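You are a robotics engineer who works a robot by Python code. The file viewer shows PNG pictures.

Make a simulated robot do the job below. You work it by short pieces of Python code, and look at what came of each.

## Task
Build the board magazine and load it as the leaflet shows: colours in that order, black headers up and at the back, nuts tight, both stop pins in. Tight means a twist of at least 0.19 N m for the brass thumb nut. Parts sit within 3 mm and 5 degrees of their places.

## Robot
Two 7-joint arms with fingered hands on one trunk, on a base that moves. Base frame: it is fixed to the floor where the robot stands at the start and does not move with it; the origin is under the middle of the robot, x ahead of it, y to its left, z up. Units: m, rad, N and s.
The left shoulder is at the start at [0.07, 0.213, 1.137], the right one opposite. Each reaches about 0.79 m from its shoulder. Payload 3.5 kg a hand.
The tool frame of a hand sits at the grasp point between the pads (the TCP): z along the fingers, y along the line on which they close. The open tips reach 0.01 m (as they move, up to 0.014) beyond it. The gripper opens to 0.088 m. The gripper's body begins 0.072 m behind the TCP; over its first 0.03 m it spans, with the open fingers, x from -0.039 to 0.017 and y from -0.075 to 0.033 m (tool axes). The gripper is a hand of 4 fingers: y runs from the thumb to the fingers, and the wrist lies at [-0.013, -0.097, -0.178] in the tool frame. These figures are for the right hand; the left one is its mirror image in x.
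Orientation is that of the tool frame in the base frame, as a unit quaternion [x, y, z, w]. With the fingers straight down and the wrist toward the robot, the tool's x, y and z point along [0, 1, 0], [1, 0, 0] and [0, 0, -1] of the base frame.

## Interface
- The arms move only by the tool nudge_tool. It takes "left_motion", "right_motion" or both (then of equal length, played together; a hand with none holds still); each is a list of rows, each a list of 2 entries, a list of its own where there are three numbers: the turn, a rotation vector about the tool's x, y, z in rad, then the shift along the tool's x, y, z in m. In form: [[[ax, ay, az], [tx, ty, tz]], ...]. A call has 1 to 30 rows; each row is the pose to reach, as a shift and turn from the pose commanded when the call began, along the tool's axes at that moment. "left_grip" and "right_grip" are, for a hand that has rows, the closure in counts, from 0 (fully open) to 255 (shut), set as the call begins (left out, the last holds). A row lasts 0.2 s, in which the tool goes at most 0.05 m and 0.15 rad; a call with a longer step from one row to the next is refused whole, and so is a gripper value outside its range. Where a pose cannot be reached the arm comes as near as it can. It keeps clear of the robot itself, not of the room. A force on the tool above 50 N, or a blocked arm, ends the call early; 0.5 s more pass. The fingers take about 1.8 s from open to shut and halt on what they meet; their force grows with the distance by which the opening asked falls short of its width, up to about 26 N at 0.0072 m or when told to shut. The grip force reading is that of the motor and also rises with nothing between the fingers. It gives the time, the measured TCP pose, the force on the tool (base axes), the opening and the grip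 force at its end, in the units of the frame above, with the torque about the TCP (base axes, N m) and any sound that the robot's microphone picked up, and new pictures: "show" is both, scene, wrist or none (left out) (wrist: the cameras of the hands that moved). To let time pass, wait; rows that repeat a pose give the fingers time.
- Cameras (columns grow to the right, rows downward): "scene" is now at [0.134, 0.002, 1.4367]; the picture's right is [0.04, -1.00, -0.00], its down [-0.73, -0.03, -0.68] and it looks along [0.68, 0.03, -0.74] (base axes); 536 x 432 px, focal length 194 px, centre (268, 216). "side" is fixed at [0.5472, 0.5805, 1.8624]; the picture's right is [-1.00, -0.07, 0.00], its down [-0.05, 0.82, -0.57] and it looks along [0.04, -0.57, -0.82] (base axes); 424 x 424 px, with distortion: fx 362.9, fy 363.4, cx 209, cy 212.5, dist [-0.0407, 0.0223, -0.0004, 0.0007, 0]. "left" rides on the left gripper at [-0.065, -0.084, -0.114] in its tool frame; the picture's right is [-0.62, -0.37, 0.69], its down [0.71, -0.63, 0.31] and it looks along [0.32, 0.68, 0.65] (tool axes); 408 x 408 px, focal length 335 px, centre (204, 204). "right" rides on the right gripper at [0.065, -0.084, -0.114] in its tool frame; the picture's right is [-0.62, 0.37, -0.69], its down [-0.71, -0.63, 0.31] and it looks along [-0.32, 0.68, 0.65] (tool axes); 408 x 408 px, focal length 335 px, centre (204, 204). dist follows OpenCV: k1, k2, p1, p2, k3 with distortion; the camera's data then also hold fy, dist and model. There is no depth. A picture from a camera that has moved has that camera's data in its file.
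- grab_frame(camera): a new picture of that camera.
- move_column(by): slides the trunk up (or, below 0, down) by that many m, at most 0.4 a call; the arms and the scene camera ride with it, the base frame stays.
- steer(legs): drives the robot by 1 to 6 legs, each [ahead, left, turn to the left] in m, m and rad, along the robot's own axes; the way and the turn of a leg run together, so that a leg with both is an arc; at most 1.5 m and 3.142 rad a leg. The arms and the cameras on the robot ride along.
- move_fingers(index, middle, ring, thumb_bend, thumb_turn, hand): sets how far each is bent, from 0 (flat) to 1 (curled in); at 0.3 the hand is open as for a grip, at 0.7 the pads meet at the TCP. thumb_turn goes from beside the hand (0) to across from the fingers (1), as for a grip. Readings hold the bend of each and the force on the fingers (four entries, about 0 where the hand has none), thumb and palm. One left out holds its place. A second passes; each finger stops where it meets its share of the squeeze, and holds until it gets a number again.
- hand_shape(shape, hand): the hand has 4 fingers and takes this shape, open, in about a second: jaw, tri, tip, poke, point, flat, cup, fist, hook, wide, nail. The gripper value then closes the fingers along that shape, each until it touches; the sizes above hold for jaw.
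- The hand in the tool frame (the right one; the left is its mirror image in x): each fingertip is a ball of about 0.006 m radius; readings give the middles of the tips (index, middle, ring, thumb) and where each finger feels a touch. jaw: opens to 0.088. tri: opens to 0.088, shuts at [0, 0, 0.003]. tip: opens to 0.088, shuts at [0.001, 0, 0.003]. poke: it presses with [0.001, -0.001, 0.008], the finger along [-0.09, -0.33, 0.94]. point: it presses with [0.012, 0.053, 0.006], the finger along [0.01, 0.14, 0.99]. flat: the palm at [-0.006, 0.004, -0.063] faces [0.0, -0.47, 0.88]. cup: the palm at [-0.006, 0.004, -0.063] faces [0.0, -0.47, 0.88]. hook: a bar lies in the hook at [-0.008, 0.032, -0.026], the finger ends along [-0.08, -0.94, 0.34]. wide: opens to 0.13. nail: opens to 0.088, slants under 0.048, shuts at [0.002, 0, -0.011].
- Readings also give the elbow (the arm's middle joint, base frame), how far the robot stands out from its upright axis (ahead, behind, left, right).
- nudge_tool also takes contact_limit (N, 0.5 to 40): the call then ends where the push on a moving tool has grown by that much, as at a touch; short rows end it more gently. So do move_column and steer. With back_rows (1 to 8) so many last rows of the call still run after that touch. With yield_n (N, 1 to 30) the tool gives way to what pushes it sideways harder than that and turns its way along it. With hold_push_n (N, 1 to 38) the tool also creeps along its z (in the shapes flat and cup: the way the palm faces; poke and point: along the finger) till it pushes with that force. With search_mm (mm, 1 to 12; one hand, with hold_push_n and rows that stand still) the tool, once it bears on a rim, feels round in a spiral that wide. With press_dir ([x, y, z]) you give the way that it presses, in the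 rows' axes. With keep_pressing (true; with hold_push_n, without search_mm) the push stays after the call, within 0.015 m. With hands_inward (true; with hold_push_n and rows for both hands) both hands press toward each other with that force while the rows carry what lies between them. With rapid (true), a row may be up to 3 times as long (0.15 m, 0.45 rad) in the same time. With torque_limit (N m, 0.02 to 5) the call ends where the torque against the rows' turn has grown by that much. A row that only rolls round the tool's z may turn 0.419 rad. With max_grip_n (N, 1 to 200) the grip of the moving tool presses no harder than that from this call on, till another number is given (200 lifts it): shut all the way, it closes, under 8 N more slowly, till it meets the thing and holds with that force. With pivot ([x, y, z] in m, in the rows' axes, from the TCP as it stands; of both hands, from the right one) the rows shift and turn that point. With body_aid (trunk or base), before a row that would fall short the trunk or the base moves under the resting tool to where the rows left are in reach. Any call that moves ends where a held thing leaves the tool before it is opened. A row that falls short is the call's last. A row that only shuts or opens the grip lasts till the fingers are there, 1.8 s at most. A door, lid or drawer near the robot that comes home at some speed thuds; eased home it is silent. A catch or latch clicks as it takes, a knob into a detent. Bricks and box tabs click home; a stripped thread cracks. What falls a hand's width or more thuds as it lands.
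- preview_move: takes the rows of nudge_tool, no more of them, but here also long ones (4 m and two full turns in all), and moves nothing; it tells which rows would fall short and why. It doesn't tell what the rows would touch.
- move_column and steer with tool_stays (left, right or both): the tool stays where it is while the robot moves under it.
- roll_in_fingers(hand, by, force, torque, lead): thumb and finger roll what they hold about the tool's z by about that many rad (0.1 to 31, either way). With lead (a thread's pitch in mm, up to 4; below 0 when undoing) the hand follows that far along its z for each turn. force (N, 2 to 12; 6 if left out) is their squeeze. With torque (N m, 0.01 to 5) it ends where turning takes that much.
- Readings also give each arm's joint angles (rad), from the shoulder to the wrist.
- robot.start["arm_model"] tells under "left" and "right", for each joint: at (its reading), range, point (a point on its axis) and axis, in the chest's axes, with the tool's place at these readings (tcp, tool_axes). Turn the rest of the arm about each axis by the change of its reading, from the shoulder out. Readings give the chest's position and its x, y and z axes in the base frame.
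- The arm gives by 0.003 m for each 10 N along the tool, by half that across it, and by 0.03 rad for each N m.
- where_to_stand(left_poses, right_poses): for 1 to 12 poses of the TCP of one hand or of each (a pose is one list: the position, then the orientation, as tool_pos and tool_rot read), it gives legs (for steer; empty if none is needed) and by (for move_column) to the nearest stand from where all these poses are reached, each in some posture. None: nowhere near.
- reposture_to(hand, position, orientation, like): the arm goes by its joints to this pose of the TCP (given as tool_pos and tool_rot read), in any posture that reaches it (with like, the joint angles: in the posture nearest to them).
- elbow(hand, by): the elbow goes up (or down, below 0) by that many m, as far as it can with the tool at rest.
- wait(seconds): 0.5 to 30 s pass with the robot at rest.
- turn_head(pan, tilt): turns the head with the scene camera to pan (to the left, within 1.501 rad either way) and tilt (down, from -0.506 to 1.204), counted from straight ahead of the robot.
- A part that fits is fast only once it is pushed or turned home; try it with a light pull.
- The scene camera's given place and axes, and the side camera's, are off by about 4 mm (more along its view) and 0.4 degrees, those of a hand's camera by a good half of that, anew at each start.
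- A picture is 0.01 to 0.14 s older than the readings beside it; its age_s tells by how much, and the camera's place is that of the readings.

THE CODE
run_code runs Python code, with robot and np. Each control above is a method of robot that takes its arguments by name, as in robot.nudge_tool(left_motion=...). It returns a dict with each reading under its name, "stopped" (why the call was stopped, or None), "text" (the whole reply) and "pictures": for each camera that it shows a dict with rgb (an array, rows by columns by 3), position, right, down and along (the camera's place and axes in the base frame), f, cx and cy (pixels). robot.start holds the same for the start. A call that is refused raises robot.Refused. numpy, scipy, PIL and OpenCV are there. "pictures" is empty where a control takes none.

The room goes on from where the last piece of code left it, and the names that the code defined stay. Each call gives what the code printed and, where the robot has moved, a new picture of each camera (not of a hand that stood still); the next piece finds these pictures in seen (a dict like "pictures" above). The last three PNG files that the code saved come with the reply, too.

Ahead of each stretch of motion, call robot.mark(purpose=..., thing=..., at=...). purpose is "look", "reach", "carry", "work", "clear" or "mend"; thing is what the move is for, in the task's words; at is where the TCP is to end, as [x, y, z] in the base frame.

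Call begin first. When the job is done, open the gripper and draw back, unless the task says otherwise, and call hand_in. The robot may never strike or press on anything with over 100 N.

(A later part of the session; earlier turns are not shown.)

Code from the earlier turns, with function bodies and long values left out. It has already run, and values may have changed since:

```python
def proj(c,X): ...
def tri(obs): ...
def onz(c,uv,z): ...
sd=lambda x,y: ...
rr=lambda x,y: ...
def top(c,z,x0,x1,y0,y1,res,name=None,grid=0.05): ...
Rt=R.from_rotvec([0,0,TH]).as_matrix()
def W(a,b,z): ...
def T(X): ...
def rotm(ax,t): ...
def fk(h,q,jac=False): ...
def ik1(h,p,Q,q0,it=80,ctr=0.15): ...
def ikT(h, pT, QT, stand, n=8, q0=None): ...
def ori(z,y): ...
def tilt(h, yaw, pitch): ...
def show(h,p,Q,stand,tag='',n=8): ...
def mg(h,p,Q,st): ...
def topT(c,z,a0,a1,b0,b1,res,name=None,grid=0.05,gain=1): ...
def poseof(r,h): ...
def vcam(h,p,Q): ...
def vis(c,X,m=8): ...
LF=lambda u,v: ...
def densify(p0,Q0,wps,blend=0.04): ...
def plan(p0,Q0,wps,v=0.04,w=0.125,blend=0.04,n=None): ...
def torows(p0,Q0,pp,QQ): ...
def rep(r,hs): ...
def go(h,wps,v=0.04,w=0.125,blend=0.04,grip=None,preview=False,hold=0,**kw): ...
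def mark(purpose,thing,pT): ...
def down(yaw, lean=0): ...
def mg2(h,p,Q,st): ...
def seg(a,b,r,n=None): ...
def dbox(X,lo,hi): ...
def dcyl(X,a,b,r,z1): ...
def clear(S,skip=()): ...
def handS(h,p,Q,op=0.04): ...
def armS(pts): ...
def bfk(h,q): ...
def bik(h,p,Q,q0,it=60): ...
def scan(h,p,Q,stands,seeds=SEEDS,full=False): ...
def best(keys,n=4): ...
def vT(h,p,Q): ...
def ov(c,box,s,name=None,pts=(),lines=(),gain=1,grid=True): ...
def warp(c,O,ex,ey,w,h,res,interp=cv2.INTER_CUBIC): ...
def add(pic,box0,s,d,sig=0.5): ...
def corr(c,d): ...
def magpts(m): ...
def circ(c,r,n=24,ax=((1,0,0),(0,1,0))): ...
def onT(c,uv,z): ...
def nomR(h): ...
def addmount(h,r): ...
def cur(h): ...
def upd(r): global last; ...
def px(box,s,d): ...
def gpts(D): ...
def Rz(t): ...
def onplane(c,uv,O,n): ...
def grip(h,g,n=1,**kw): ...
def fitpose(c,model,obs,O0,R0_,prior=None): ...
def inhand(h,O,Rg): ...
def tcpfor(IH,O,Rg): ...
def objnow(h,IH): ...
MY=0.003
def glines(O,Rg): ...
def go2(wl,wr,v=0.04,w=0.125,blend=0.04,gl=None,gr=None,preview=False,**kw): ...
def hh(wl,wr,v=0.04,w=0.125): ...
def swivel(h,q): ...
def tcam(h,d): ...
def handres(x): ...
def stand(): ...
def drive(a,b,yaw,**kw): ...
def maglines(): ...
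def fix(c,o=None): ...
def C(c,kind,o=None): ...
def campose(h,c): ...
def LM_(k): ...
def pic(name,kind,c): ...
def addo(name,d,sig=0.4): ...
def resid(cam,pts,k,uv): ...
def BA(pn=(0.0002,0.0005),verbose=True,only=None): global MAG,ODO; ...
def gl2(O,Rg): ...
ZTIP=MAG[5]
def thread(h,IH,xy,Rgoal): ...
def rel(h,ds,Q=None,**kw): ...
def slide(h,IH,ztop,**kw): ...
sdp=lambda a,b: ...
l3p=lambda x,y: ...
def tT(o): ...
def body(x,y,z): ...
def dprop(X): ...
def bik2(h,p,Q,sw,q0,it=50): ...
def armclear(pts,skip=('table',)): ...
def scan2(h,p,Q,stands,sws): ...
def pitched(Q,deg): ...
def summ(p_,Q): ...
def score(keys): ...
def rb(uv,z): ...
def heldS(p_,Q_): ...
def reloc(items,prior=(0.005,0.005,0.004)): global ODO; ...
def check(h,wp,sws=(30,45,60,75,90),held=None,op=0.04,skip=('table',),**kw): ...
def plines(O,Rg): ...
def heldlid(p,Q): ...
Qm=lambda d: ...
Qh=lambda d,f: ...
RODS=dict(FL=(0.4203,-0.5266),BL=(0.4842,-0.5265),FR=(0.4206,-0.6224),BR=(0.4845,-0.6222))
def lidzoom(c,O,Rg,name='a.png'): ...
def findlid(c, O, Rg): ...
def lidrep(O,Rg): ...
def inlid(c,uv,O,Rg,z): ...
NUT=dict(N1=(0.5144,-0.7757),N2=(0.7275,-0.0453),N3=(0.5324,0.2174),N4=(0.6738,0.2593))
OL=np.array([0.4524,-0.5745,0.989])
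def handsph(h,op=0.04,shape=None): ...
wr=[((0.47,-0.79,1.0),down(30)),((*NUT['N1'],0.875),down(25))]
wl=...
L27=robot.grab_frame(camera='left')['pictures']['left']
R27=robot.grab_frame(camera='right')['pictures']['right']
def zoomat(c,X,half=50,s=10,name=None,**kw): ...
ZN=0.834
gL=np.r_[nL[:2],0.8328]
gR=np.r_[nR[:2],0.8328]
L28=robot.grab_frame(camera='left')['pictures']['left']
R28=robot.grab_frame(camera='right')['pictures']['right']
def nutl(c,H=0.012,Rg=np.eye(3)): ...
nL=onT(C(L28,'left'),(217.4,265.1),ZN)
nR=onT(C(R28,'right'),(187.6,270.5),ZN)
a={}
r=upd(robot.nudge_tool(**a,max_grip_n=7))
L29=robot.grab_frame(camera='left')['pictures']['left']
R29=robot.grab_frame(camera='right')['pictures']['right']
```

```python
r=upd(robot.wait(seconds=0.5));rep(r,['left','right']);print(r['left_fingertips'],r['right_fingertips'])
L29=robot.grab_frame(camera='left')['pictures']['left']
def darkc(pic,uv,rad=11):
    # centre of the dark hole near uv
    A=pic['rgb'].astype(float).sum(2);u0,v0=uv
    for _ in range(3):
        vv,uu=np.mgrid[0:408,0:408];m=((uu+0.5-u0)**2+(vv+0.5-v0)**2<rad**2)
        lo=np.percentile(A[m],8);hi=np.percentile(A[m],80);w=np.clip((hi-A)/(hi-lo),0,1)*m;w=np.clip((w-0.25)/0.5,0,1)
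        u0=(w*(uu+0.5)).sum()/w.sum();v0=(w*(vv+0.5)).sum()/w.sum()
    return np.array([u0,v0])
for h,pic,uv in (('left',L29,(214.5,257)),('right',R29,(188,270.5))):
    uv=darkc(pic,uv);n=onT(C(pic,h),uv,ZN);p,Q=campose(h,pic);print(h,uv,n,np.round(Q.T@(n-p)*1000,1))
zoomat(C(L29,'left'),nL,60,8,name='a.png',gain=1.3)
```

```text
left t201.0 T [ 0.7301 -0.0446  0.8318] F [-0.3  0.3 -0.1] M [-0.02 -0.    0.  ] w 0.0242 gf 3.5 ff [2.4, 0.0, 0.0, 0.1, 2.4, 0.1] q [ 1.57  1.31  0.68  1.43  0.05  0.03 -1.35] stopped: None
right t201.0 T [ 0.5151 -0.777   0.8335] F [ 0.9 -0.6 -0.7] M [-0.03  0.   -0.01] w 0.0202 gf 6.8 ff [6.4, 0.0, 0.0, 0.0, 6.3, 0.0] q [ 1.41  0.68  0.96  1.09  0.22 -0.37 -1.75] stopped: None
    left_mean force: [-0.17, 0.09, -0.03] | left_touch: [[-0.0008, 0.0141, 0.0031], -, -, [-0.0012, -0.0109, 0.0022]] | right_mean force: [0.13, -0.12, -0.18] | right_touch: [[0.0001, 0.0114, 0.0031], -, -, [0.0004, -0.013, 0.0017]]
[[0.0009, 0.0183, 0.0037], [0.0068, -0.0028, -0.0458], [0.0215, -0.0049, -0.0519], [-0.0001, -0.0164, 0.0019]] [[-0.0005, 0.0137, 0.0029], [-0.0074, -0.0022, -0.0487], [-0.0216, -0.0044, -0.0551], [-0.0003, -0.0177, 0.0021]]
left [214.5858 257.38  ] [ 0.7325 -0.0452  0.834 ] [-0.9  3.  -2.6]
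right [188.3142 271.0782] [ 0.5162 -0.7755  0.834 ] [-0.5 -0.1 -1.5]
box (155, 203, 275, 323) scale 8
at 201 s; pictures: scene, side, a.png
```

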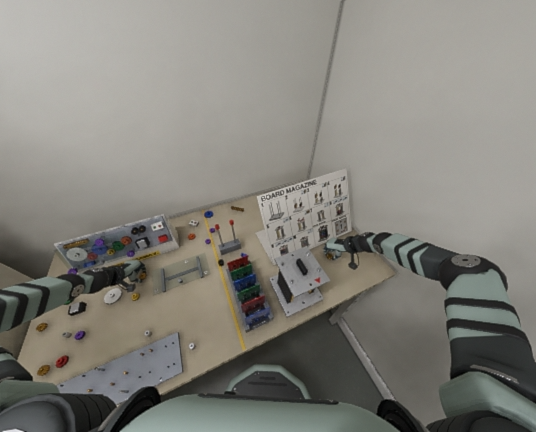

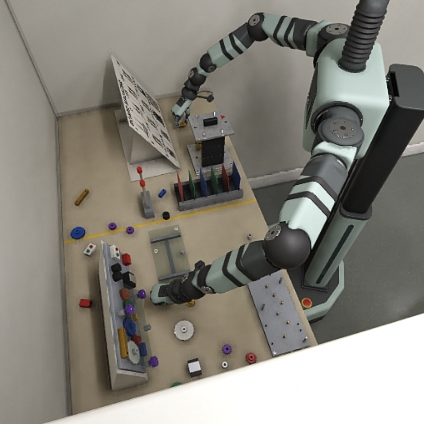

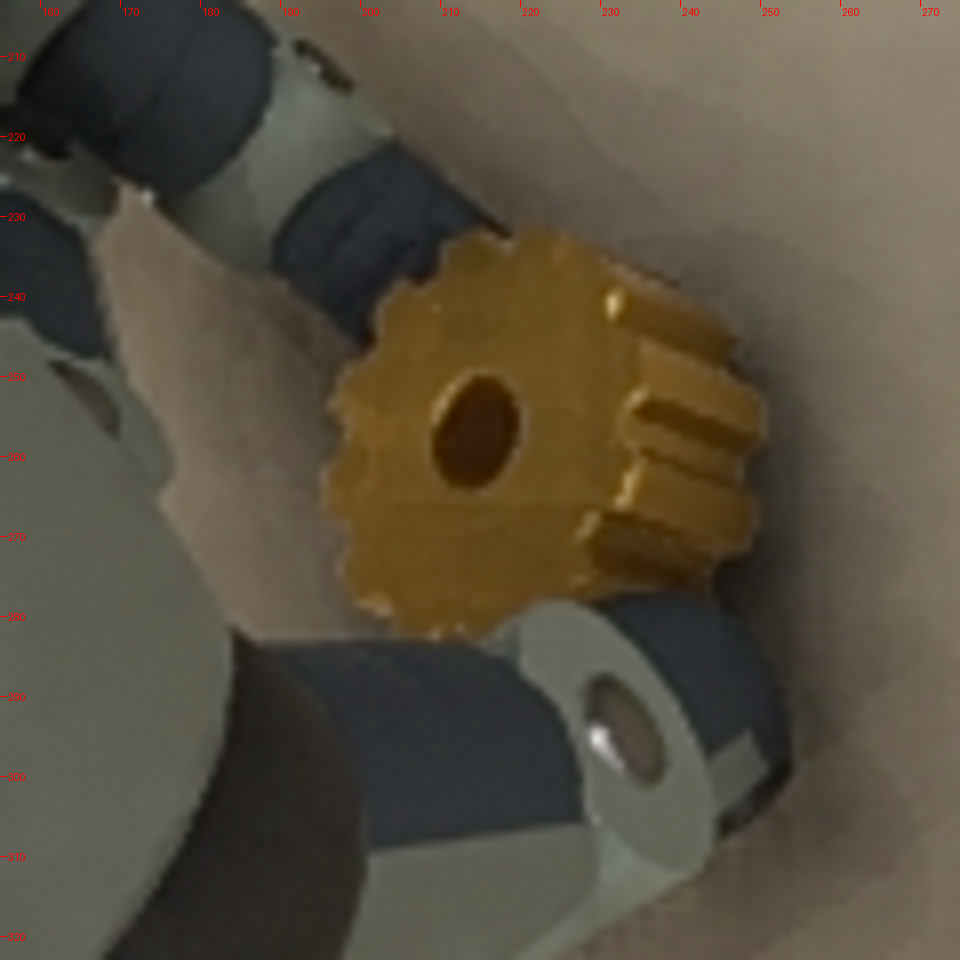

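```python
def camat(h,p,Q):
    # predicted corrected camera for TCP pose (table frame)
    c0=C(robot.grab_frame(camera=h)['pictures'][h],h);p0,Q0=cur(h)
    pos=p+Q@Q0.T@(T(c0['position'])-p0) if False else p+Q@Q0.T@(Rt.T@np.array(c0['position'])-p0)
    c=dict(c0);c['position']=Rt@pos
    for k in ('right','down','along'): c[k]=Rt@Q@Q0.T@Rt.T@np.array(c0[k])
    return c
pw=np.array([0.475,-0.455,1.055]);Qw=down(-85)
cw=camat('left',pw,Qw)
for k in RODS: print(k,proj(cw,np.array([*RODS[k],ZTIP])@Rt.T))
pL0,_=cur('left');pR0,_=cur('right')
wl=[(pL0+[-0.003,0,0.04],down(-25)),((0.68,-0.12,0.96),down(-32)),((0.60,-0.28,1.01),down(-55)),(pw,Qw)]
hR=np.array([*RODS['FR'],ZTIP+0.0095+0.012])
wr=[(pR0+[0,0,0.04],down(25)),((0.47,-0.73,1.0),down(60)),(hR+[0.008,-0.04,0.025],down(92)),(hR,down(100))]
check('left',wl);check('right',wr,op=0.024);print(hh(wl,wr))
```

```text
FL [291.3365 138.7734]
BL [224.2238 204.4368]
FR [234.7747  73.7768]
BR [186.1733 131.122 ]
[ 0.729 -0.043  0.849] 26 sample [ 1.08  1.07  1.08  0.1  -1.  ] [122. 122. 122. 122. 160.] 
[ 0.708 -0.074  0.907] 46 sample [ 0.67  0.63  0.82 -1.   -1.  ] [160. 160. 160. 159. 178.] 
[ 0.678 -0.125  0.957] 75 sample [ 0.45  0.36  0.3   0.6  -1.  ] [208. 208. 178. 164. 181.] 
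[ 0.645 -0.191  0.982] 109 sample [ 0.42  0.38  0.42  0.44 -1.  ] [241. 230. 195. 178. 192.] 
[ 0.611 -0.258  1.003] 106 rack [0.32 0.32 0.33 0.34 0.36] [270. 262. 225. 206. 206.] 
[ 0.57  -0.322  1.021] 84 rack [0.26 0.26 0.26 0.27 0.29] [264. 264. 264. 246. 247.] 
[ 0.526 -0.384  1.037] 98 rack [0.24 0.24 0.25 0.26 0.28] [260. 260. 260. 260. 260.] 
[ 0.485 -0.441  1.051] 58 rodBL [0.28 0.29 0.3  0.31 0.26] [234. 234. 234. 234. 234.] 
[ 0.475 -0.455  1.055] 52 rodBL [0.3  0.31 0.32 0.33 0.26] [220. 220. 220. 220. 220.] 
16 rows; every row is in reach
left fingertips at the last pose, as now bent (base frame): [[0.603, -0.297, 1.052], [0.601, -0.275, 1.101], [0.613, -0.267, 1.107], [0.59, -0.266, 1.053]]
[ 0.516 -0.775  0.85 ] 39 prop [0.8  0.82 0.79 0.72 0.52] [121. 121. 121. 119. 106.] 
[ 0.503 -0.762  0.909] 49 prop [0.94 0.99 0.95 0.63 0.37] [121. 121. 121. 117. 103.] 
[ 0.484 -0.744  0.96 ] 64 lid [0.95 1.08 0.81 0.44 0.16] [123. 123. 123. 120. 104.] 
[ 0.466 -0.722  1.001] 49 rodBR [ 0.85  0.95  0.65  0.25 -1.  ] [131. 131. 131. 130. 115.] 
[ 0.448 -0.694  1.027] 42 rodFR [ 0.77  0.79  0.49  0.1  -1.  ] [129. 129. 129. 129. 137.] 
[ 0.43  -0.661  1.044] 31 rodFR [ 0.71  0.59  0.31 -1.   -1.  ] [146. 146. 146. 147. 156.] 
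[ 0.421 -0.622  1.025] 11 rodFR [ 0.75  0.53  0.29  0.03 -1.  ] [127. 127. 127. 127. 145.] 
[ 0.421 -0.622  1.025] 11 rodFR [ 0.75  0.53  0.29  0.03 -1.  ] [127. 127. 127. 127. 145.] 
13 rows; every row is in reach
right fingertips at the last pose, as now bent (base frame): [[0.59, -0.442, 1.021], [0.604, -0.453, 1.073], [0.617, -0.448, 1.079], [0.606, -0.47, 1.022]]
[0.664 0.656 0.627 0.599 0.569 0.533 0.488 0.442 0.396 0.349 0.303 0.257 0.212 0.16  0.109 0.082]
at 201 s; pictures: scene, side
```

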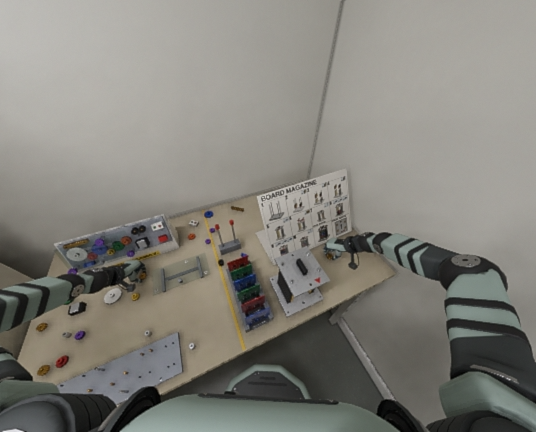

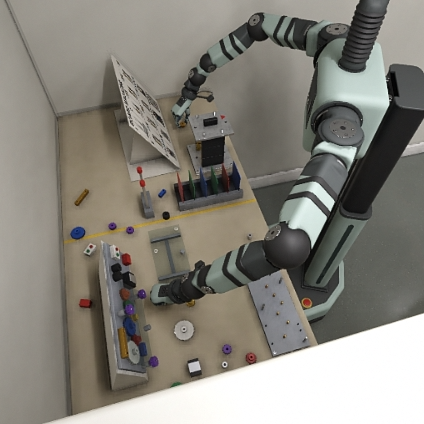

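```python
wr=[(pR0+[0,0,0.04],down(25)),((0.48,-0.74,1.0),down(33)),(hR+[0.01,-0.04,0.025],down(40)),(hR,down(40))]
go2(wl,wr,preview=True)
mark('carry','brass thumb nut',hR)
r=go2(wl,wr,gl=255,max_grip_n=7,v=0.035)
print(r['left_fingertips'],r['right_fingertips'])
L30=robot.grab_frame(camera='left')['pictures']['left'];R30=robot.grab_frame(camera='right')['pictures']['right']
def nutest(h,r,dz=-0.003):
    t=r[h+'_touch'];a=np.array(t[0]);b=np.array(t[3]);m=(a+b)/2;p,Q=cur(h);return p+Q@np.r_[m[:2],dz]
tFR=np.array([*RODS['FR'],ZTIP]);n=nutest('right',r);print(n)
LL=plines(OL,Rz(MY))+[circ((*v,ZTIP),0.0022) for v in RODS.values()]
zoomat(C(R30,'right'),tFR+[0,0,0.01],70,7,name='a.png',lines=nutl(n)+LL,gain=1.3)
zoomat(C(L30,'left'),tFR+[0,0,0.01],50,10,name='b.png',lines=nutl(n)+LL,gain=1.3)
```

```text
16 rows; every row is in reach
left fingertips at the last pose, as now bent (base frame): [[0.603, -0.297, 1.052], [0.601, -0.275, 1.101], [0.613, -0.267, 1.107], [0.59, -0.266, 1.053]]
right fingertips at the last pose, as now bent (base frame): [[0.604, -0.442, 1.021], [0.602, -0.46, 1.073], [0.613, -0.469, 1.079], [0.588, -0.47, 1.022]]
left t205.7 T [ 0.4743 -0.4559  1.0554] F [-0.7 -0.2  0. ] M [-0.   -0.01  0.01] w 0.0243 gf 2.8 ff [2.2, 0.1, 0.0, 0.0, 2.1, 0.0] q [ 1.97  0.62  1.21  2.22  0.73  0.16 -1.03] stopped: None
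right t205.7 T [ 0.4184 -0.6228  1.0256] F [-0.6 -0.8 -0.3] M [-0.01  0.    0.  ] w 0.0174 gf 7.2 ff [6.3, 0.1, 0.0, 0.0, 6.2, 0.1] q [ 2.01  1.    0.98  2.13  0.62 -0.12 -1.58] stopped: None
    left_touch: [[-0.0006, 0.0136, 0.0034], -, -, [-0.0018, -0.0112, 0.0017]] | right_touch: [[-0.0001, 0.0118, 0.0034], -, -, [0.0012, -0.0126, 0.0023]] | left joints allow a turn about the tool's z of: [2.443, -2.094] | right joints allow a turn about the tool's z of: [4.712, -2.269]
     left err mm [-0.4 -1.1  1. ] deg [ 0.2  -0.14  0.05] elbow [ 0.5391 -0.1097  1.3529]
     right err mm [-0.9  0.3  0.7] deg [-0.12 -0.09  0.03] elbow [ 0.1207 -0.8087  1.3269]
[[0.0009, 0.0183, 0.0037], [0.0068, -0.0028, -0.0458], [0.0215, -0.0049, -0.0519], [-0.0001, -0.0164, 0.0019]] [[-0.0001, 0.0152, 0.0041], [-0.0074, -0.0022, -0.0487], [-0.021, -0.0032, -0.0551], [0.0003, -0.0173, 0.0027]]
[ 0.419  -0.6219  1.0285]
box (100, 206, 240, 346) scale 7
box (178, 18, 278, 118) scale 10
at 206 s; pictures: scene, right, left, side, a.png, b.png
```

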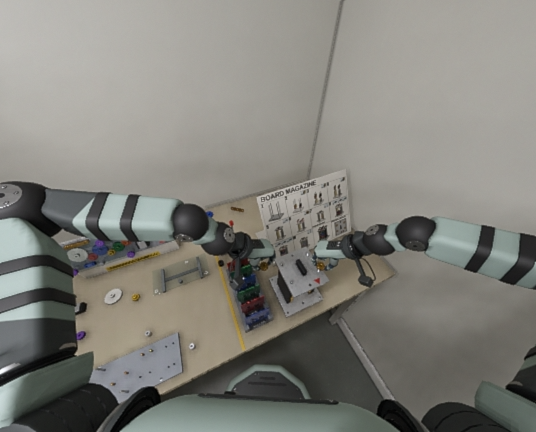

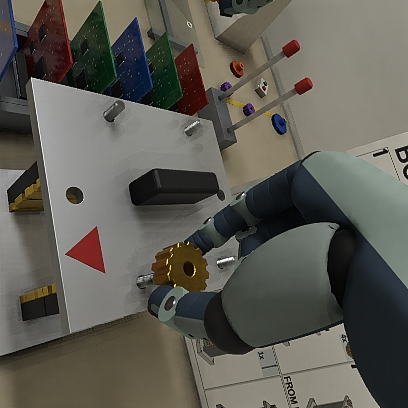

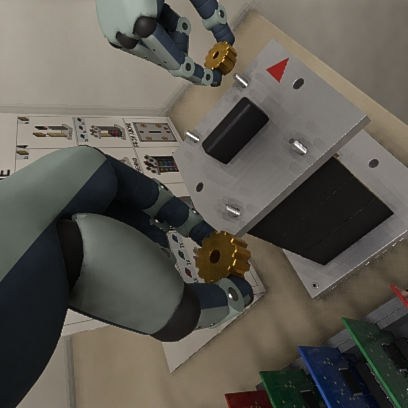

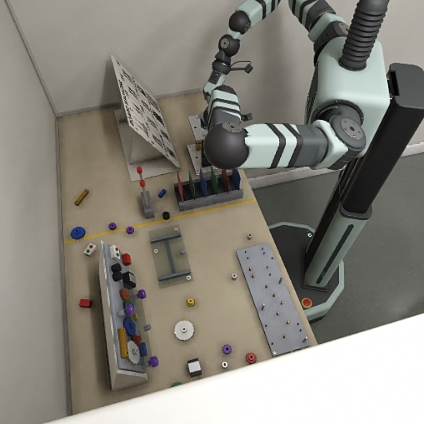

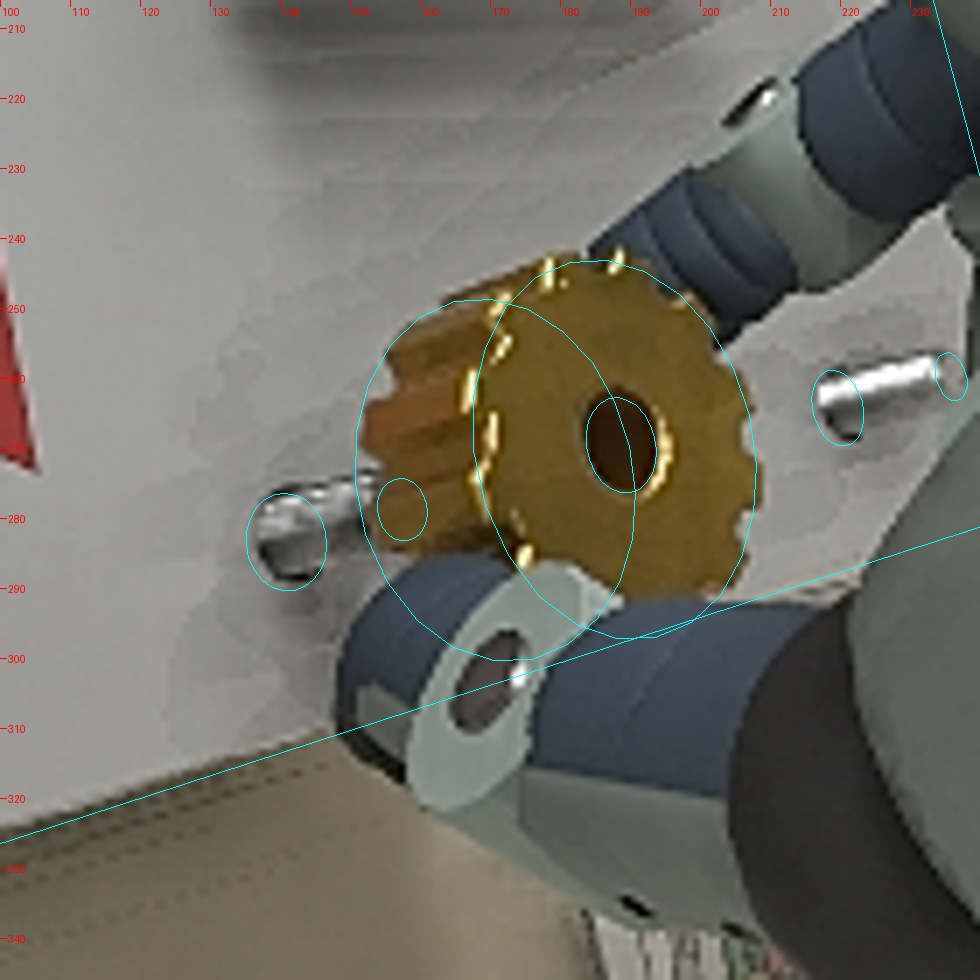

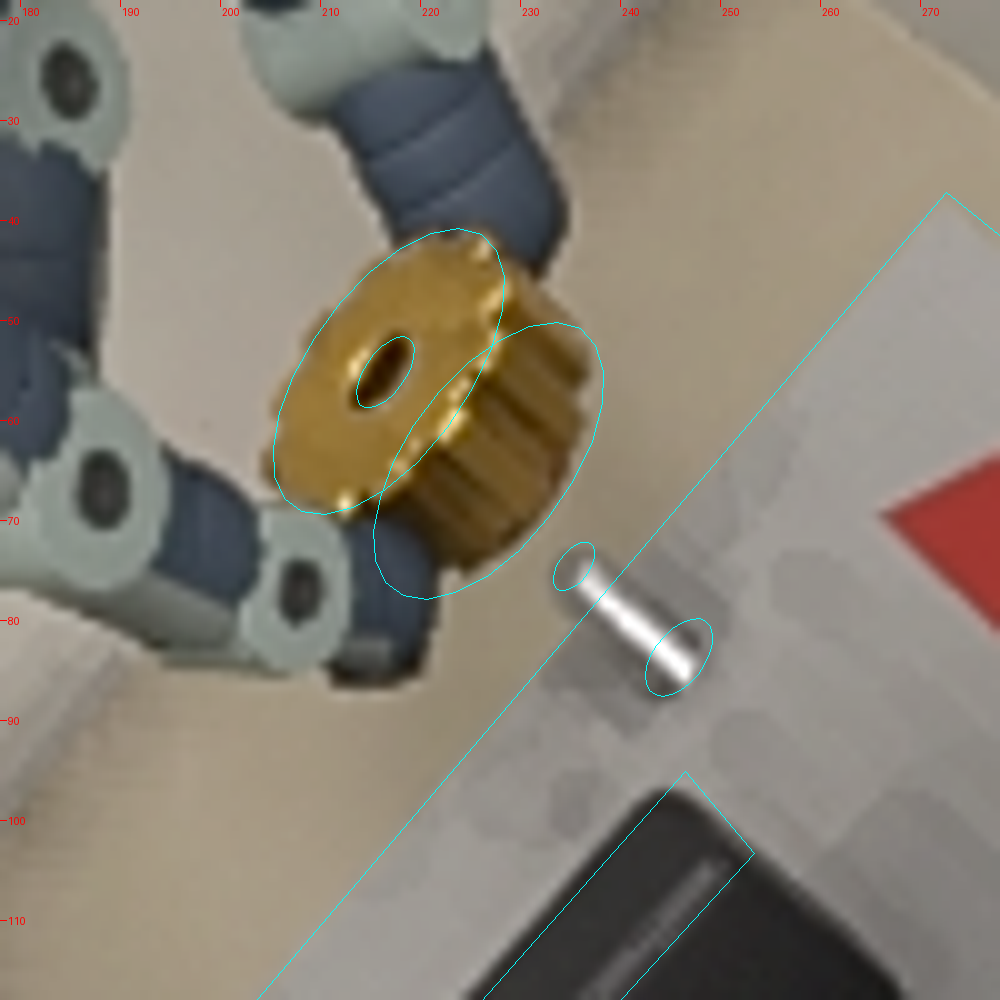

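```python
d=np.array([0.0019,-0.0002,0])
p0,Q0=cur('right')
mark('carry','brass thumb nut',p0+d+[0,0,-0.015])
r=rel('right',[d*0.6+[0,0,-0.002],d+[0,0,-0.005],d+[0,0,-0.008]]+[d+[0,0,-z] for z in (0.010,0.0115,0.013,0.014,0.015,0.016,0.017,0.018,0.019,0.020)],contact_limit=3)
print(cur('right')[0]-p0)
L31=robot.grab_frame(camera='left')['pictures']['left'];R31=robot.grab_frame(camera='right')['pictures']['right']
n=nutest('right',r);print(n)
zoomat(C(R31,'right'),tFR+[0,0,0.005],70,7,name='a.png',lines=nutl(n)+LL,gain=1.3)
zoomat(C(L31,'left'),tFR+[0,0,0.005],40,12,name='b.png',lines=nutl(n)+LL,gain=1.3)
```

```text
right t208.5 T [ 0.4204 -0.6223  1.0035] F [-0.5  0.7 -0.9] M [ 0.04 -0.03  0.  ] w 0.0174 gf 6.8 ff [6.2, 0.1, 0.0, 0.0, 6.2, 0.0] q [ 1.96  0.98  0.96  2.11  0.58 -0.09 -1.62] stopped: None
    left_touch: [[-0.0014, 0.0141, 0.0028], -, -, [-0.0026, -0.0112, 0.0021]] | right_touch: [[-0.0005, 0.0123, 0.0037], -, -, [0.0012, -0.0121, 0.0026]] | right joints allow a turn about the tool's z of: [4.887, -2.269]
[ 0.0022 -0.0004 -0.0205]
[ 0.4217 -0.6221  1.0081]
box (118, 200, 258, 340) scale 7
box (192, 31, 272, 111) scale 12
at 209 s; pictures: scene, right, side, a.png, b.png
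```

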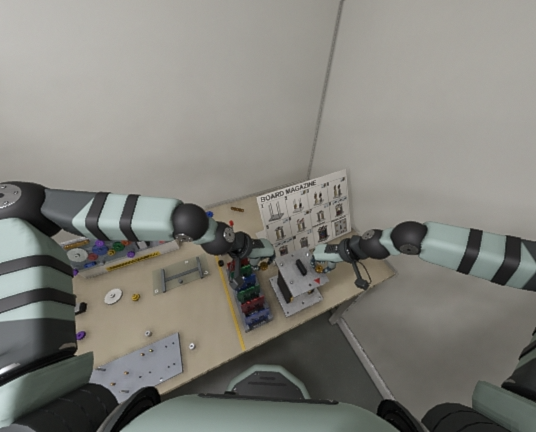

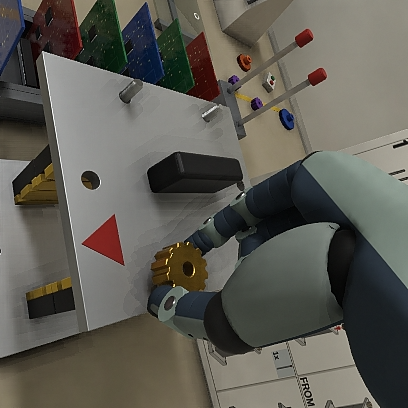

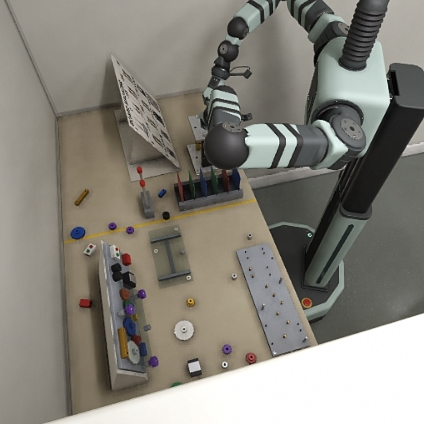

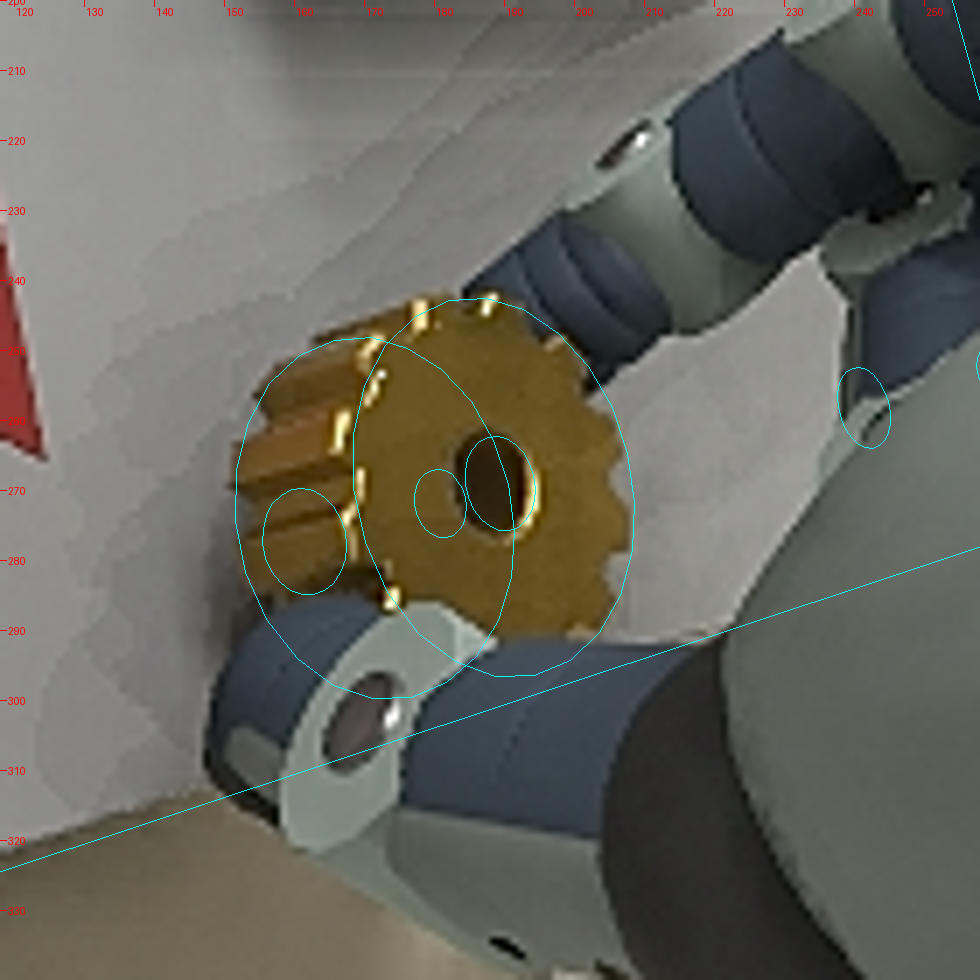

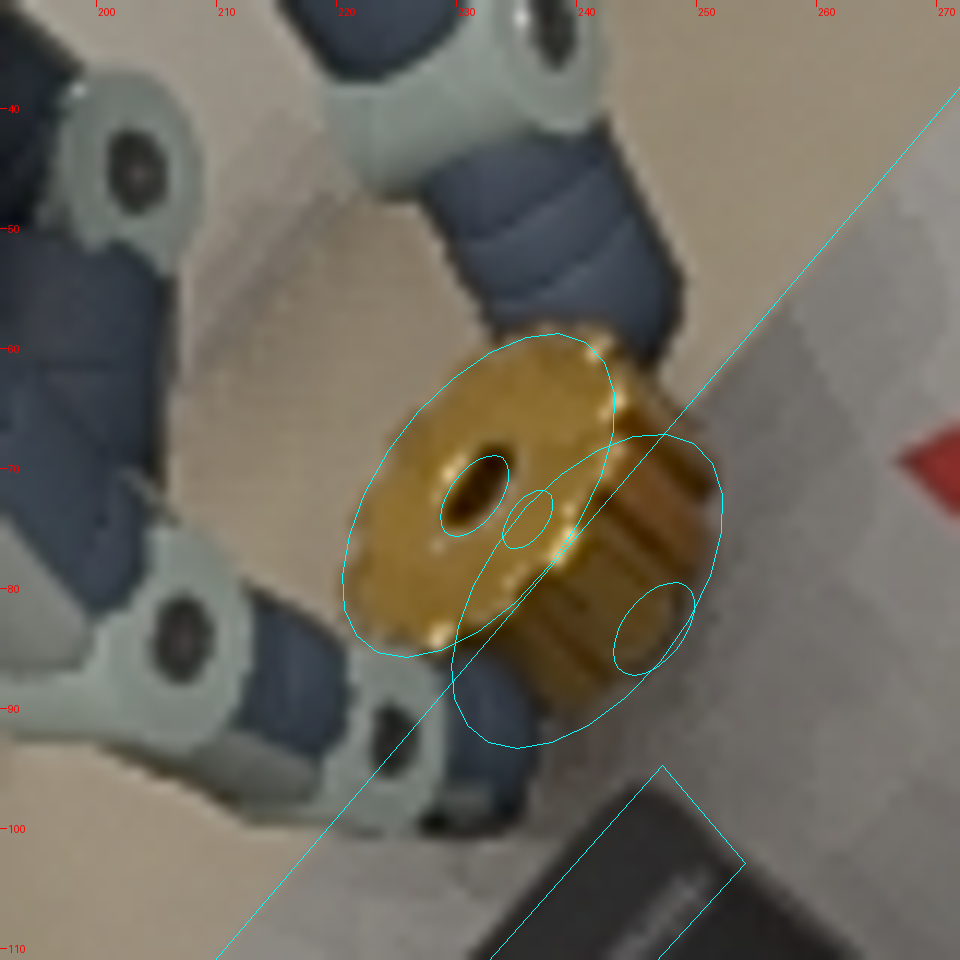

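```python
p0,Q0=cur('right')
mark('carry','brass thumb nut',p0+[0,0,-0.004])
r=rel('right',[(0,0,-z) for z in (0.001,0.002,0.003,0.004,0.005,0.006,0.007,0.008)],contact_limit=2.5)
print(cur('right')[0]-p0)
n=nutest('right',r);print(n)
L31=robot.grab_frame(camera='left')['pictures']['left']
zoomat(C(L31,'left'),tFR+[0,0,0.005],40,12,name='b.png',lines=nutl(n)+LL,gain=1.3)
```

```text
right t209.7 T [ 0.422  -0.6225  1.0042] F [0.5 0.2 0.5] M [ 0.02 -0.01  0.  ] w 0.0196 gf 6.8 ff [7.2, 0.1, 0.1, 0.1, 6.2, 0.0] q [ 1.96  0.98  0.96  2.1   0.57 -0.08 -1.62] stopped: stopped in row 3 (right hand): the force on the tool changed by as much as was asked; the commanded pose now lies on the row's line, as far along as the tool got
    left_touch: [[-0.0012, 0.0141, 0.0032], -, -, [-0.0024, -0.0109, 0.0018]] | right_touch: [[-0.0004, 0.0121, 0.0041], -, -, [0.0017, -0.0134, 0.0029]] | right joints allow a turn about the tool's z of: [4.887, -2.269] | stopped in row 3 (right hand): the force on the tool changed by as much as was asked; the commanded pose now lies on the row's line, as far along as the tool got
[-0.      0.0012 -0.0022]
[ 0.4209 -0.6211  1.0059]
box (192, 31, 272, 111) scale 12
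at 210 s; pictures: scene, side, b.png
```

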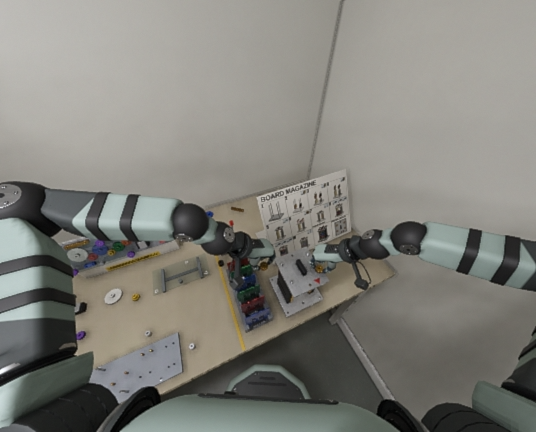

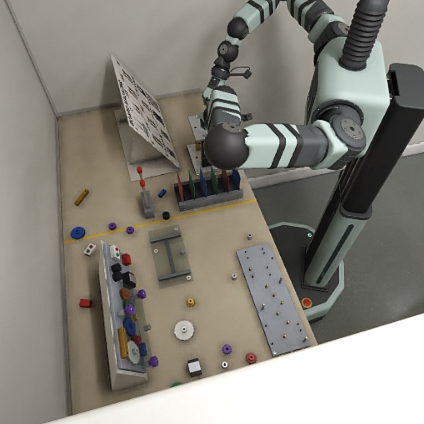

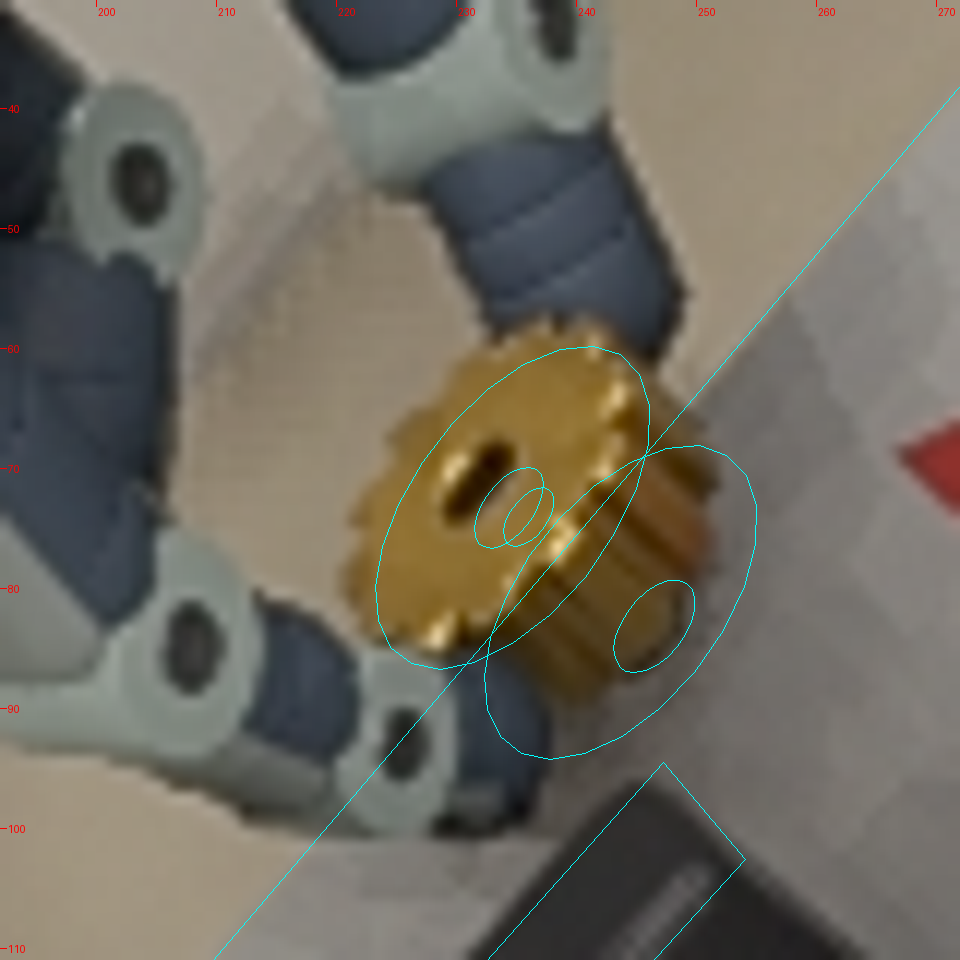

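```python
p0,Q0=cur('right')
mark('work','brass thumb nut',p0+[0,0,-0.002])
r=upd(robot.roll_in_fingers(hand='right',by=12.6,lead=1.0,torque=0.1));rep(r,['right'])
print(cur('right')[0]-p0)
L32=robot.grab_frame(camera='left')['pictures']['left'];R32=robot.grab_frame(camera='right')['pictures']['right']
n=np.array([*RODS['FR'],1.0085])
zoomat(C(R32,'right'),tFR+[0,0,0.005],70,7,name='a.png',lines=nutl(n)+LL,gain=1.3)
zoomat(C(L32,'left'),tFR+[0,0,0.005],40,12,name='b.png',lines=nutl(n)+LL,gain=1.3)
```

```text
right t245.7 T [ 0.4202 -0.6237  1.0011] F [ 0.4  0.1 -1.1] M [ 0.01  0.01 -0.02] w 0.0249 gf 0.0 ff [0.1, 0.0, 0.1, 0.0, 0.1, 0.0] q [ 1.96  0.98  0.95  2.1   0.57 -0.08 -1.62] stopped: None
    left_touch: [[-0.0006, 0.0135, 0.0023], -, -, [-0.0016, -0.0119, 0.0022]] | fingers rolled: 12.654 | strokes: 18
[-0.     -0.002  -0.0019]
box (124, 197, 264, 337) scale 7
box (192, 31, 272, 111) scale 12
at 246 s; pictures: scene, right, side, a.png, b.png
```

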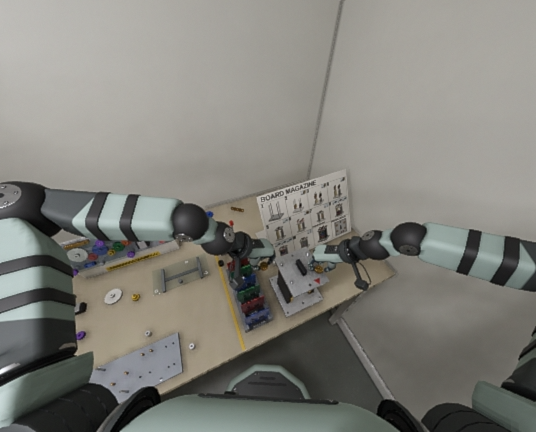

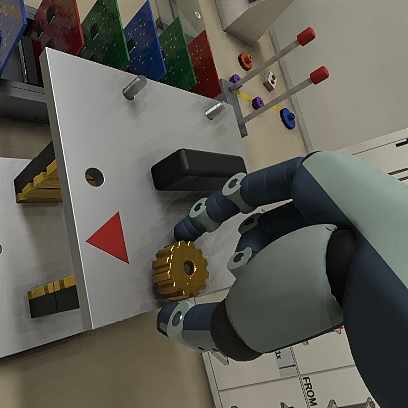

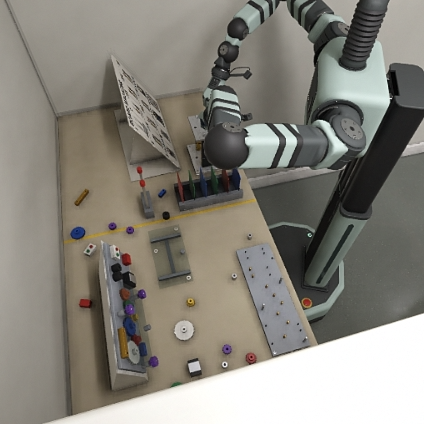

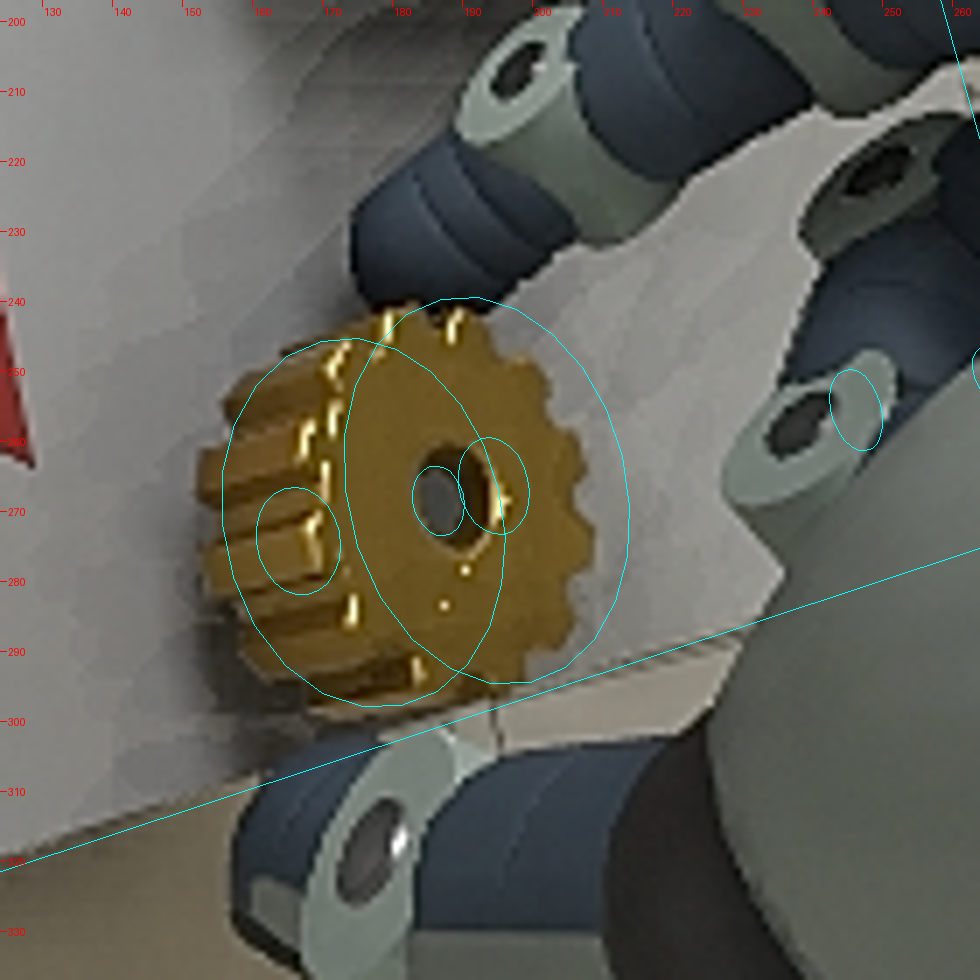

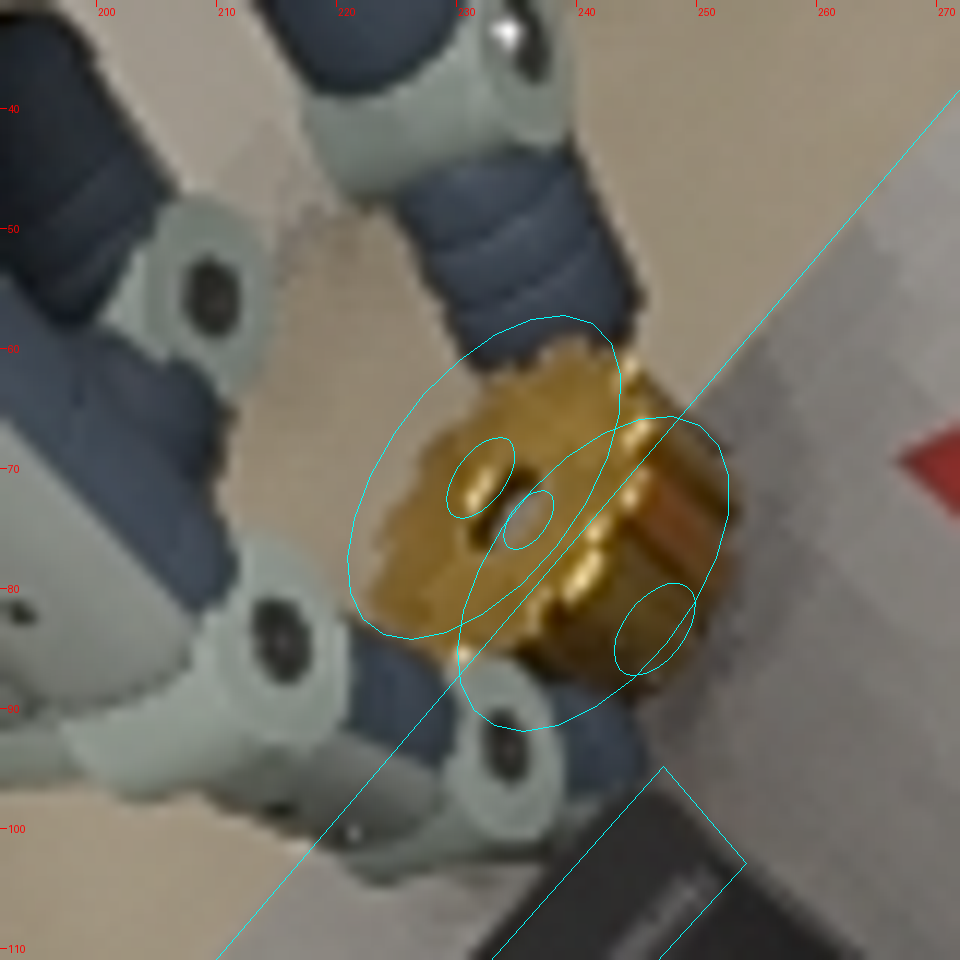

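```python
p0,Q0=cur('right')
mark('work','brass thumb nut',(*RODS['FR'],0.999))
r=upd(robot.roll_in_fingers(hand='right',by=31,lead=1.0,torque=0.27));rep(r,['right'])
print(cur('right')[0]-p0)
L33=robot.grab_frame(camera='left')['pictures']['left'];R33=robot.grab_frame(camera='right')['pictures']['right']
n=np.array([*RODS['FR'],1.001])
zoomat(C(R33,'right'),tFR,70,7,name='a.png',lines=nutl(n)+LL,gain=1.3)
zoomat(C(L33,'left'),tFR,40,12,name='b.png',lines=nutl(n)+LL,gain=1.3)
```

```text
right t274.1 T [ 0.4209 -0.6239  0.998 ] F [-0.1  0.6 -0.1] M [-0.01  0.01 -0.01] w 0.0343 gf 0.0 ff [0.5, 0.1, 0.0, 0.0, 0.1, 0.1] q [ 1.95  0.98  0.95  2.1   0.56 -0.08 -1.63] stopped: the grip shut on nothing
    right_touch: [[0.0028, 0.0247, 0.0099], -, -, -] | heard: thud | fingers rolled: 8.412 | strokes: 12 | stopped: the grip shut on nothing
[-0.0009 -0.0002 -0.0035]
box (123, 196, 263, 336) scale 7
box (196, 35, 276, 115) scale 12
at 274 s; pictures: scene, right, left, side, a.png, b.png
```

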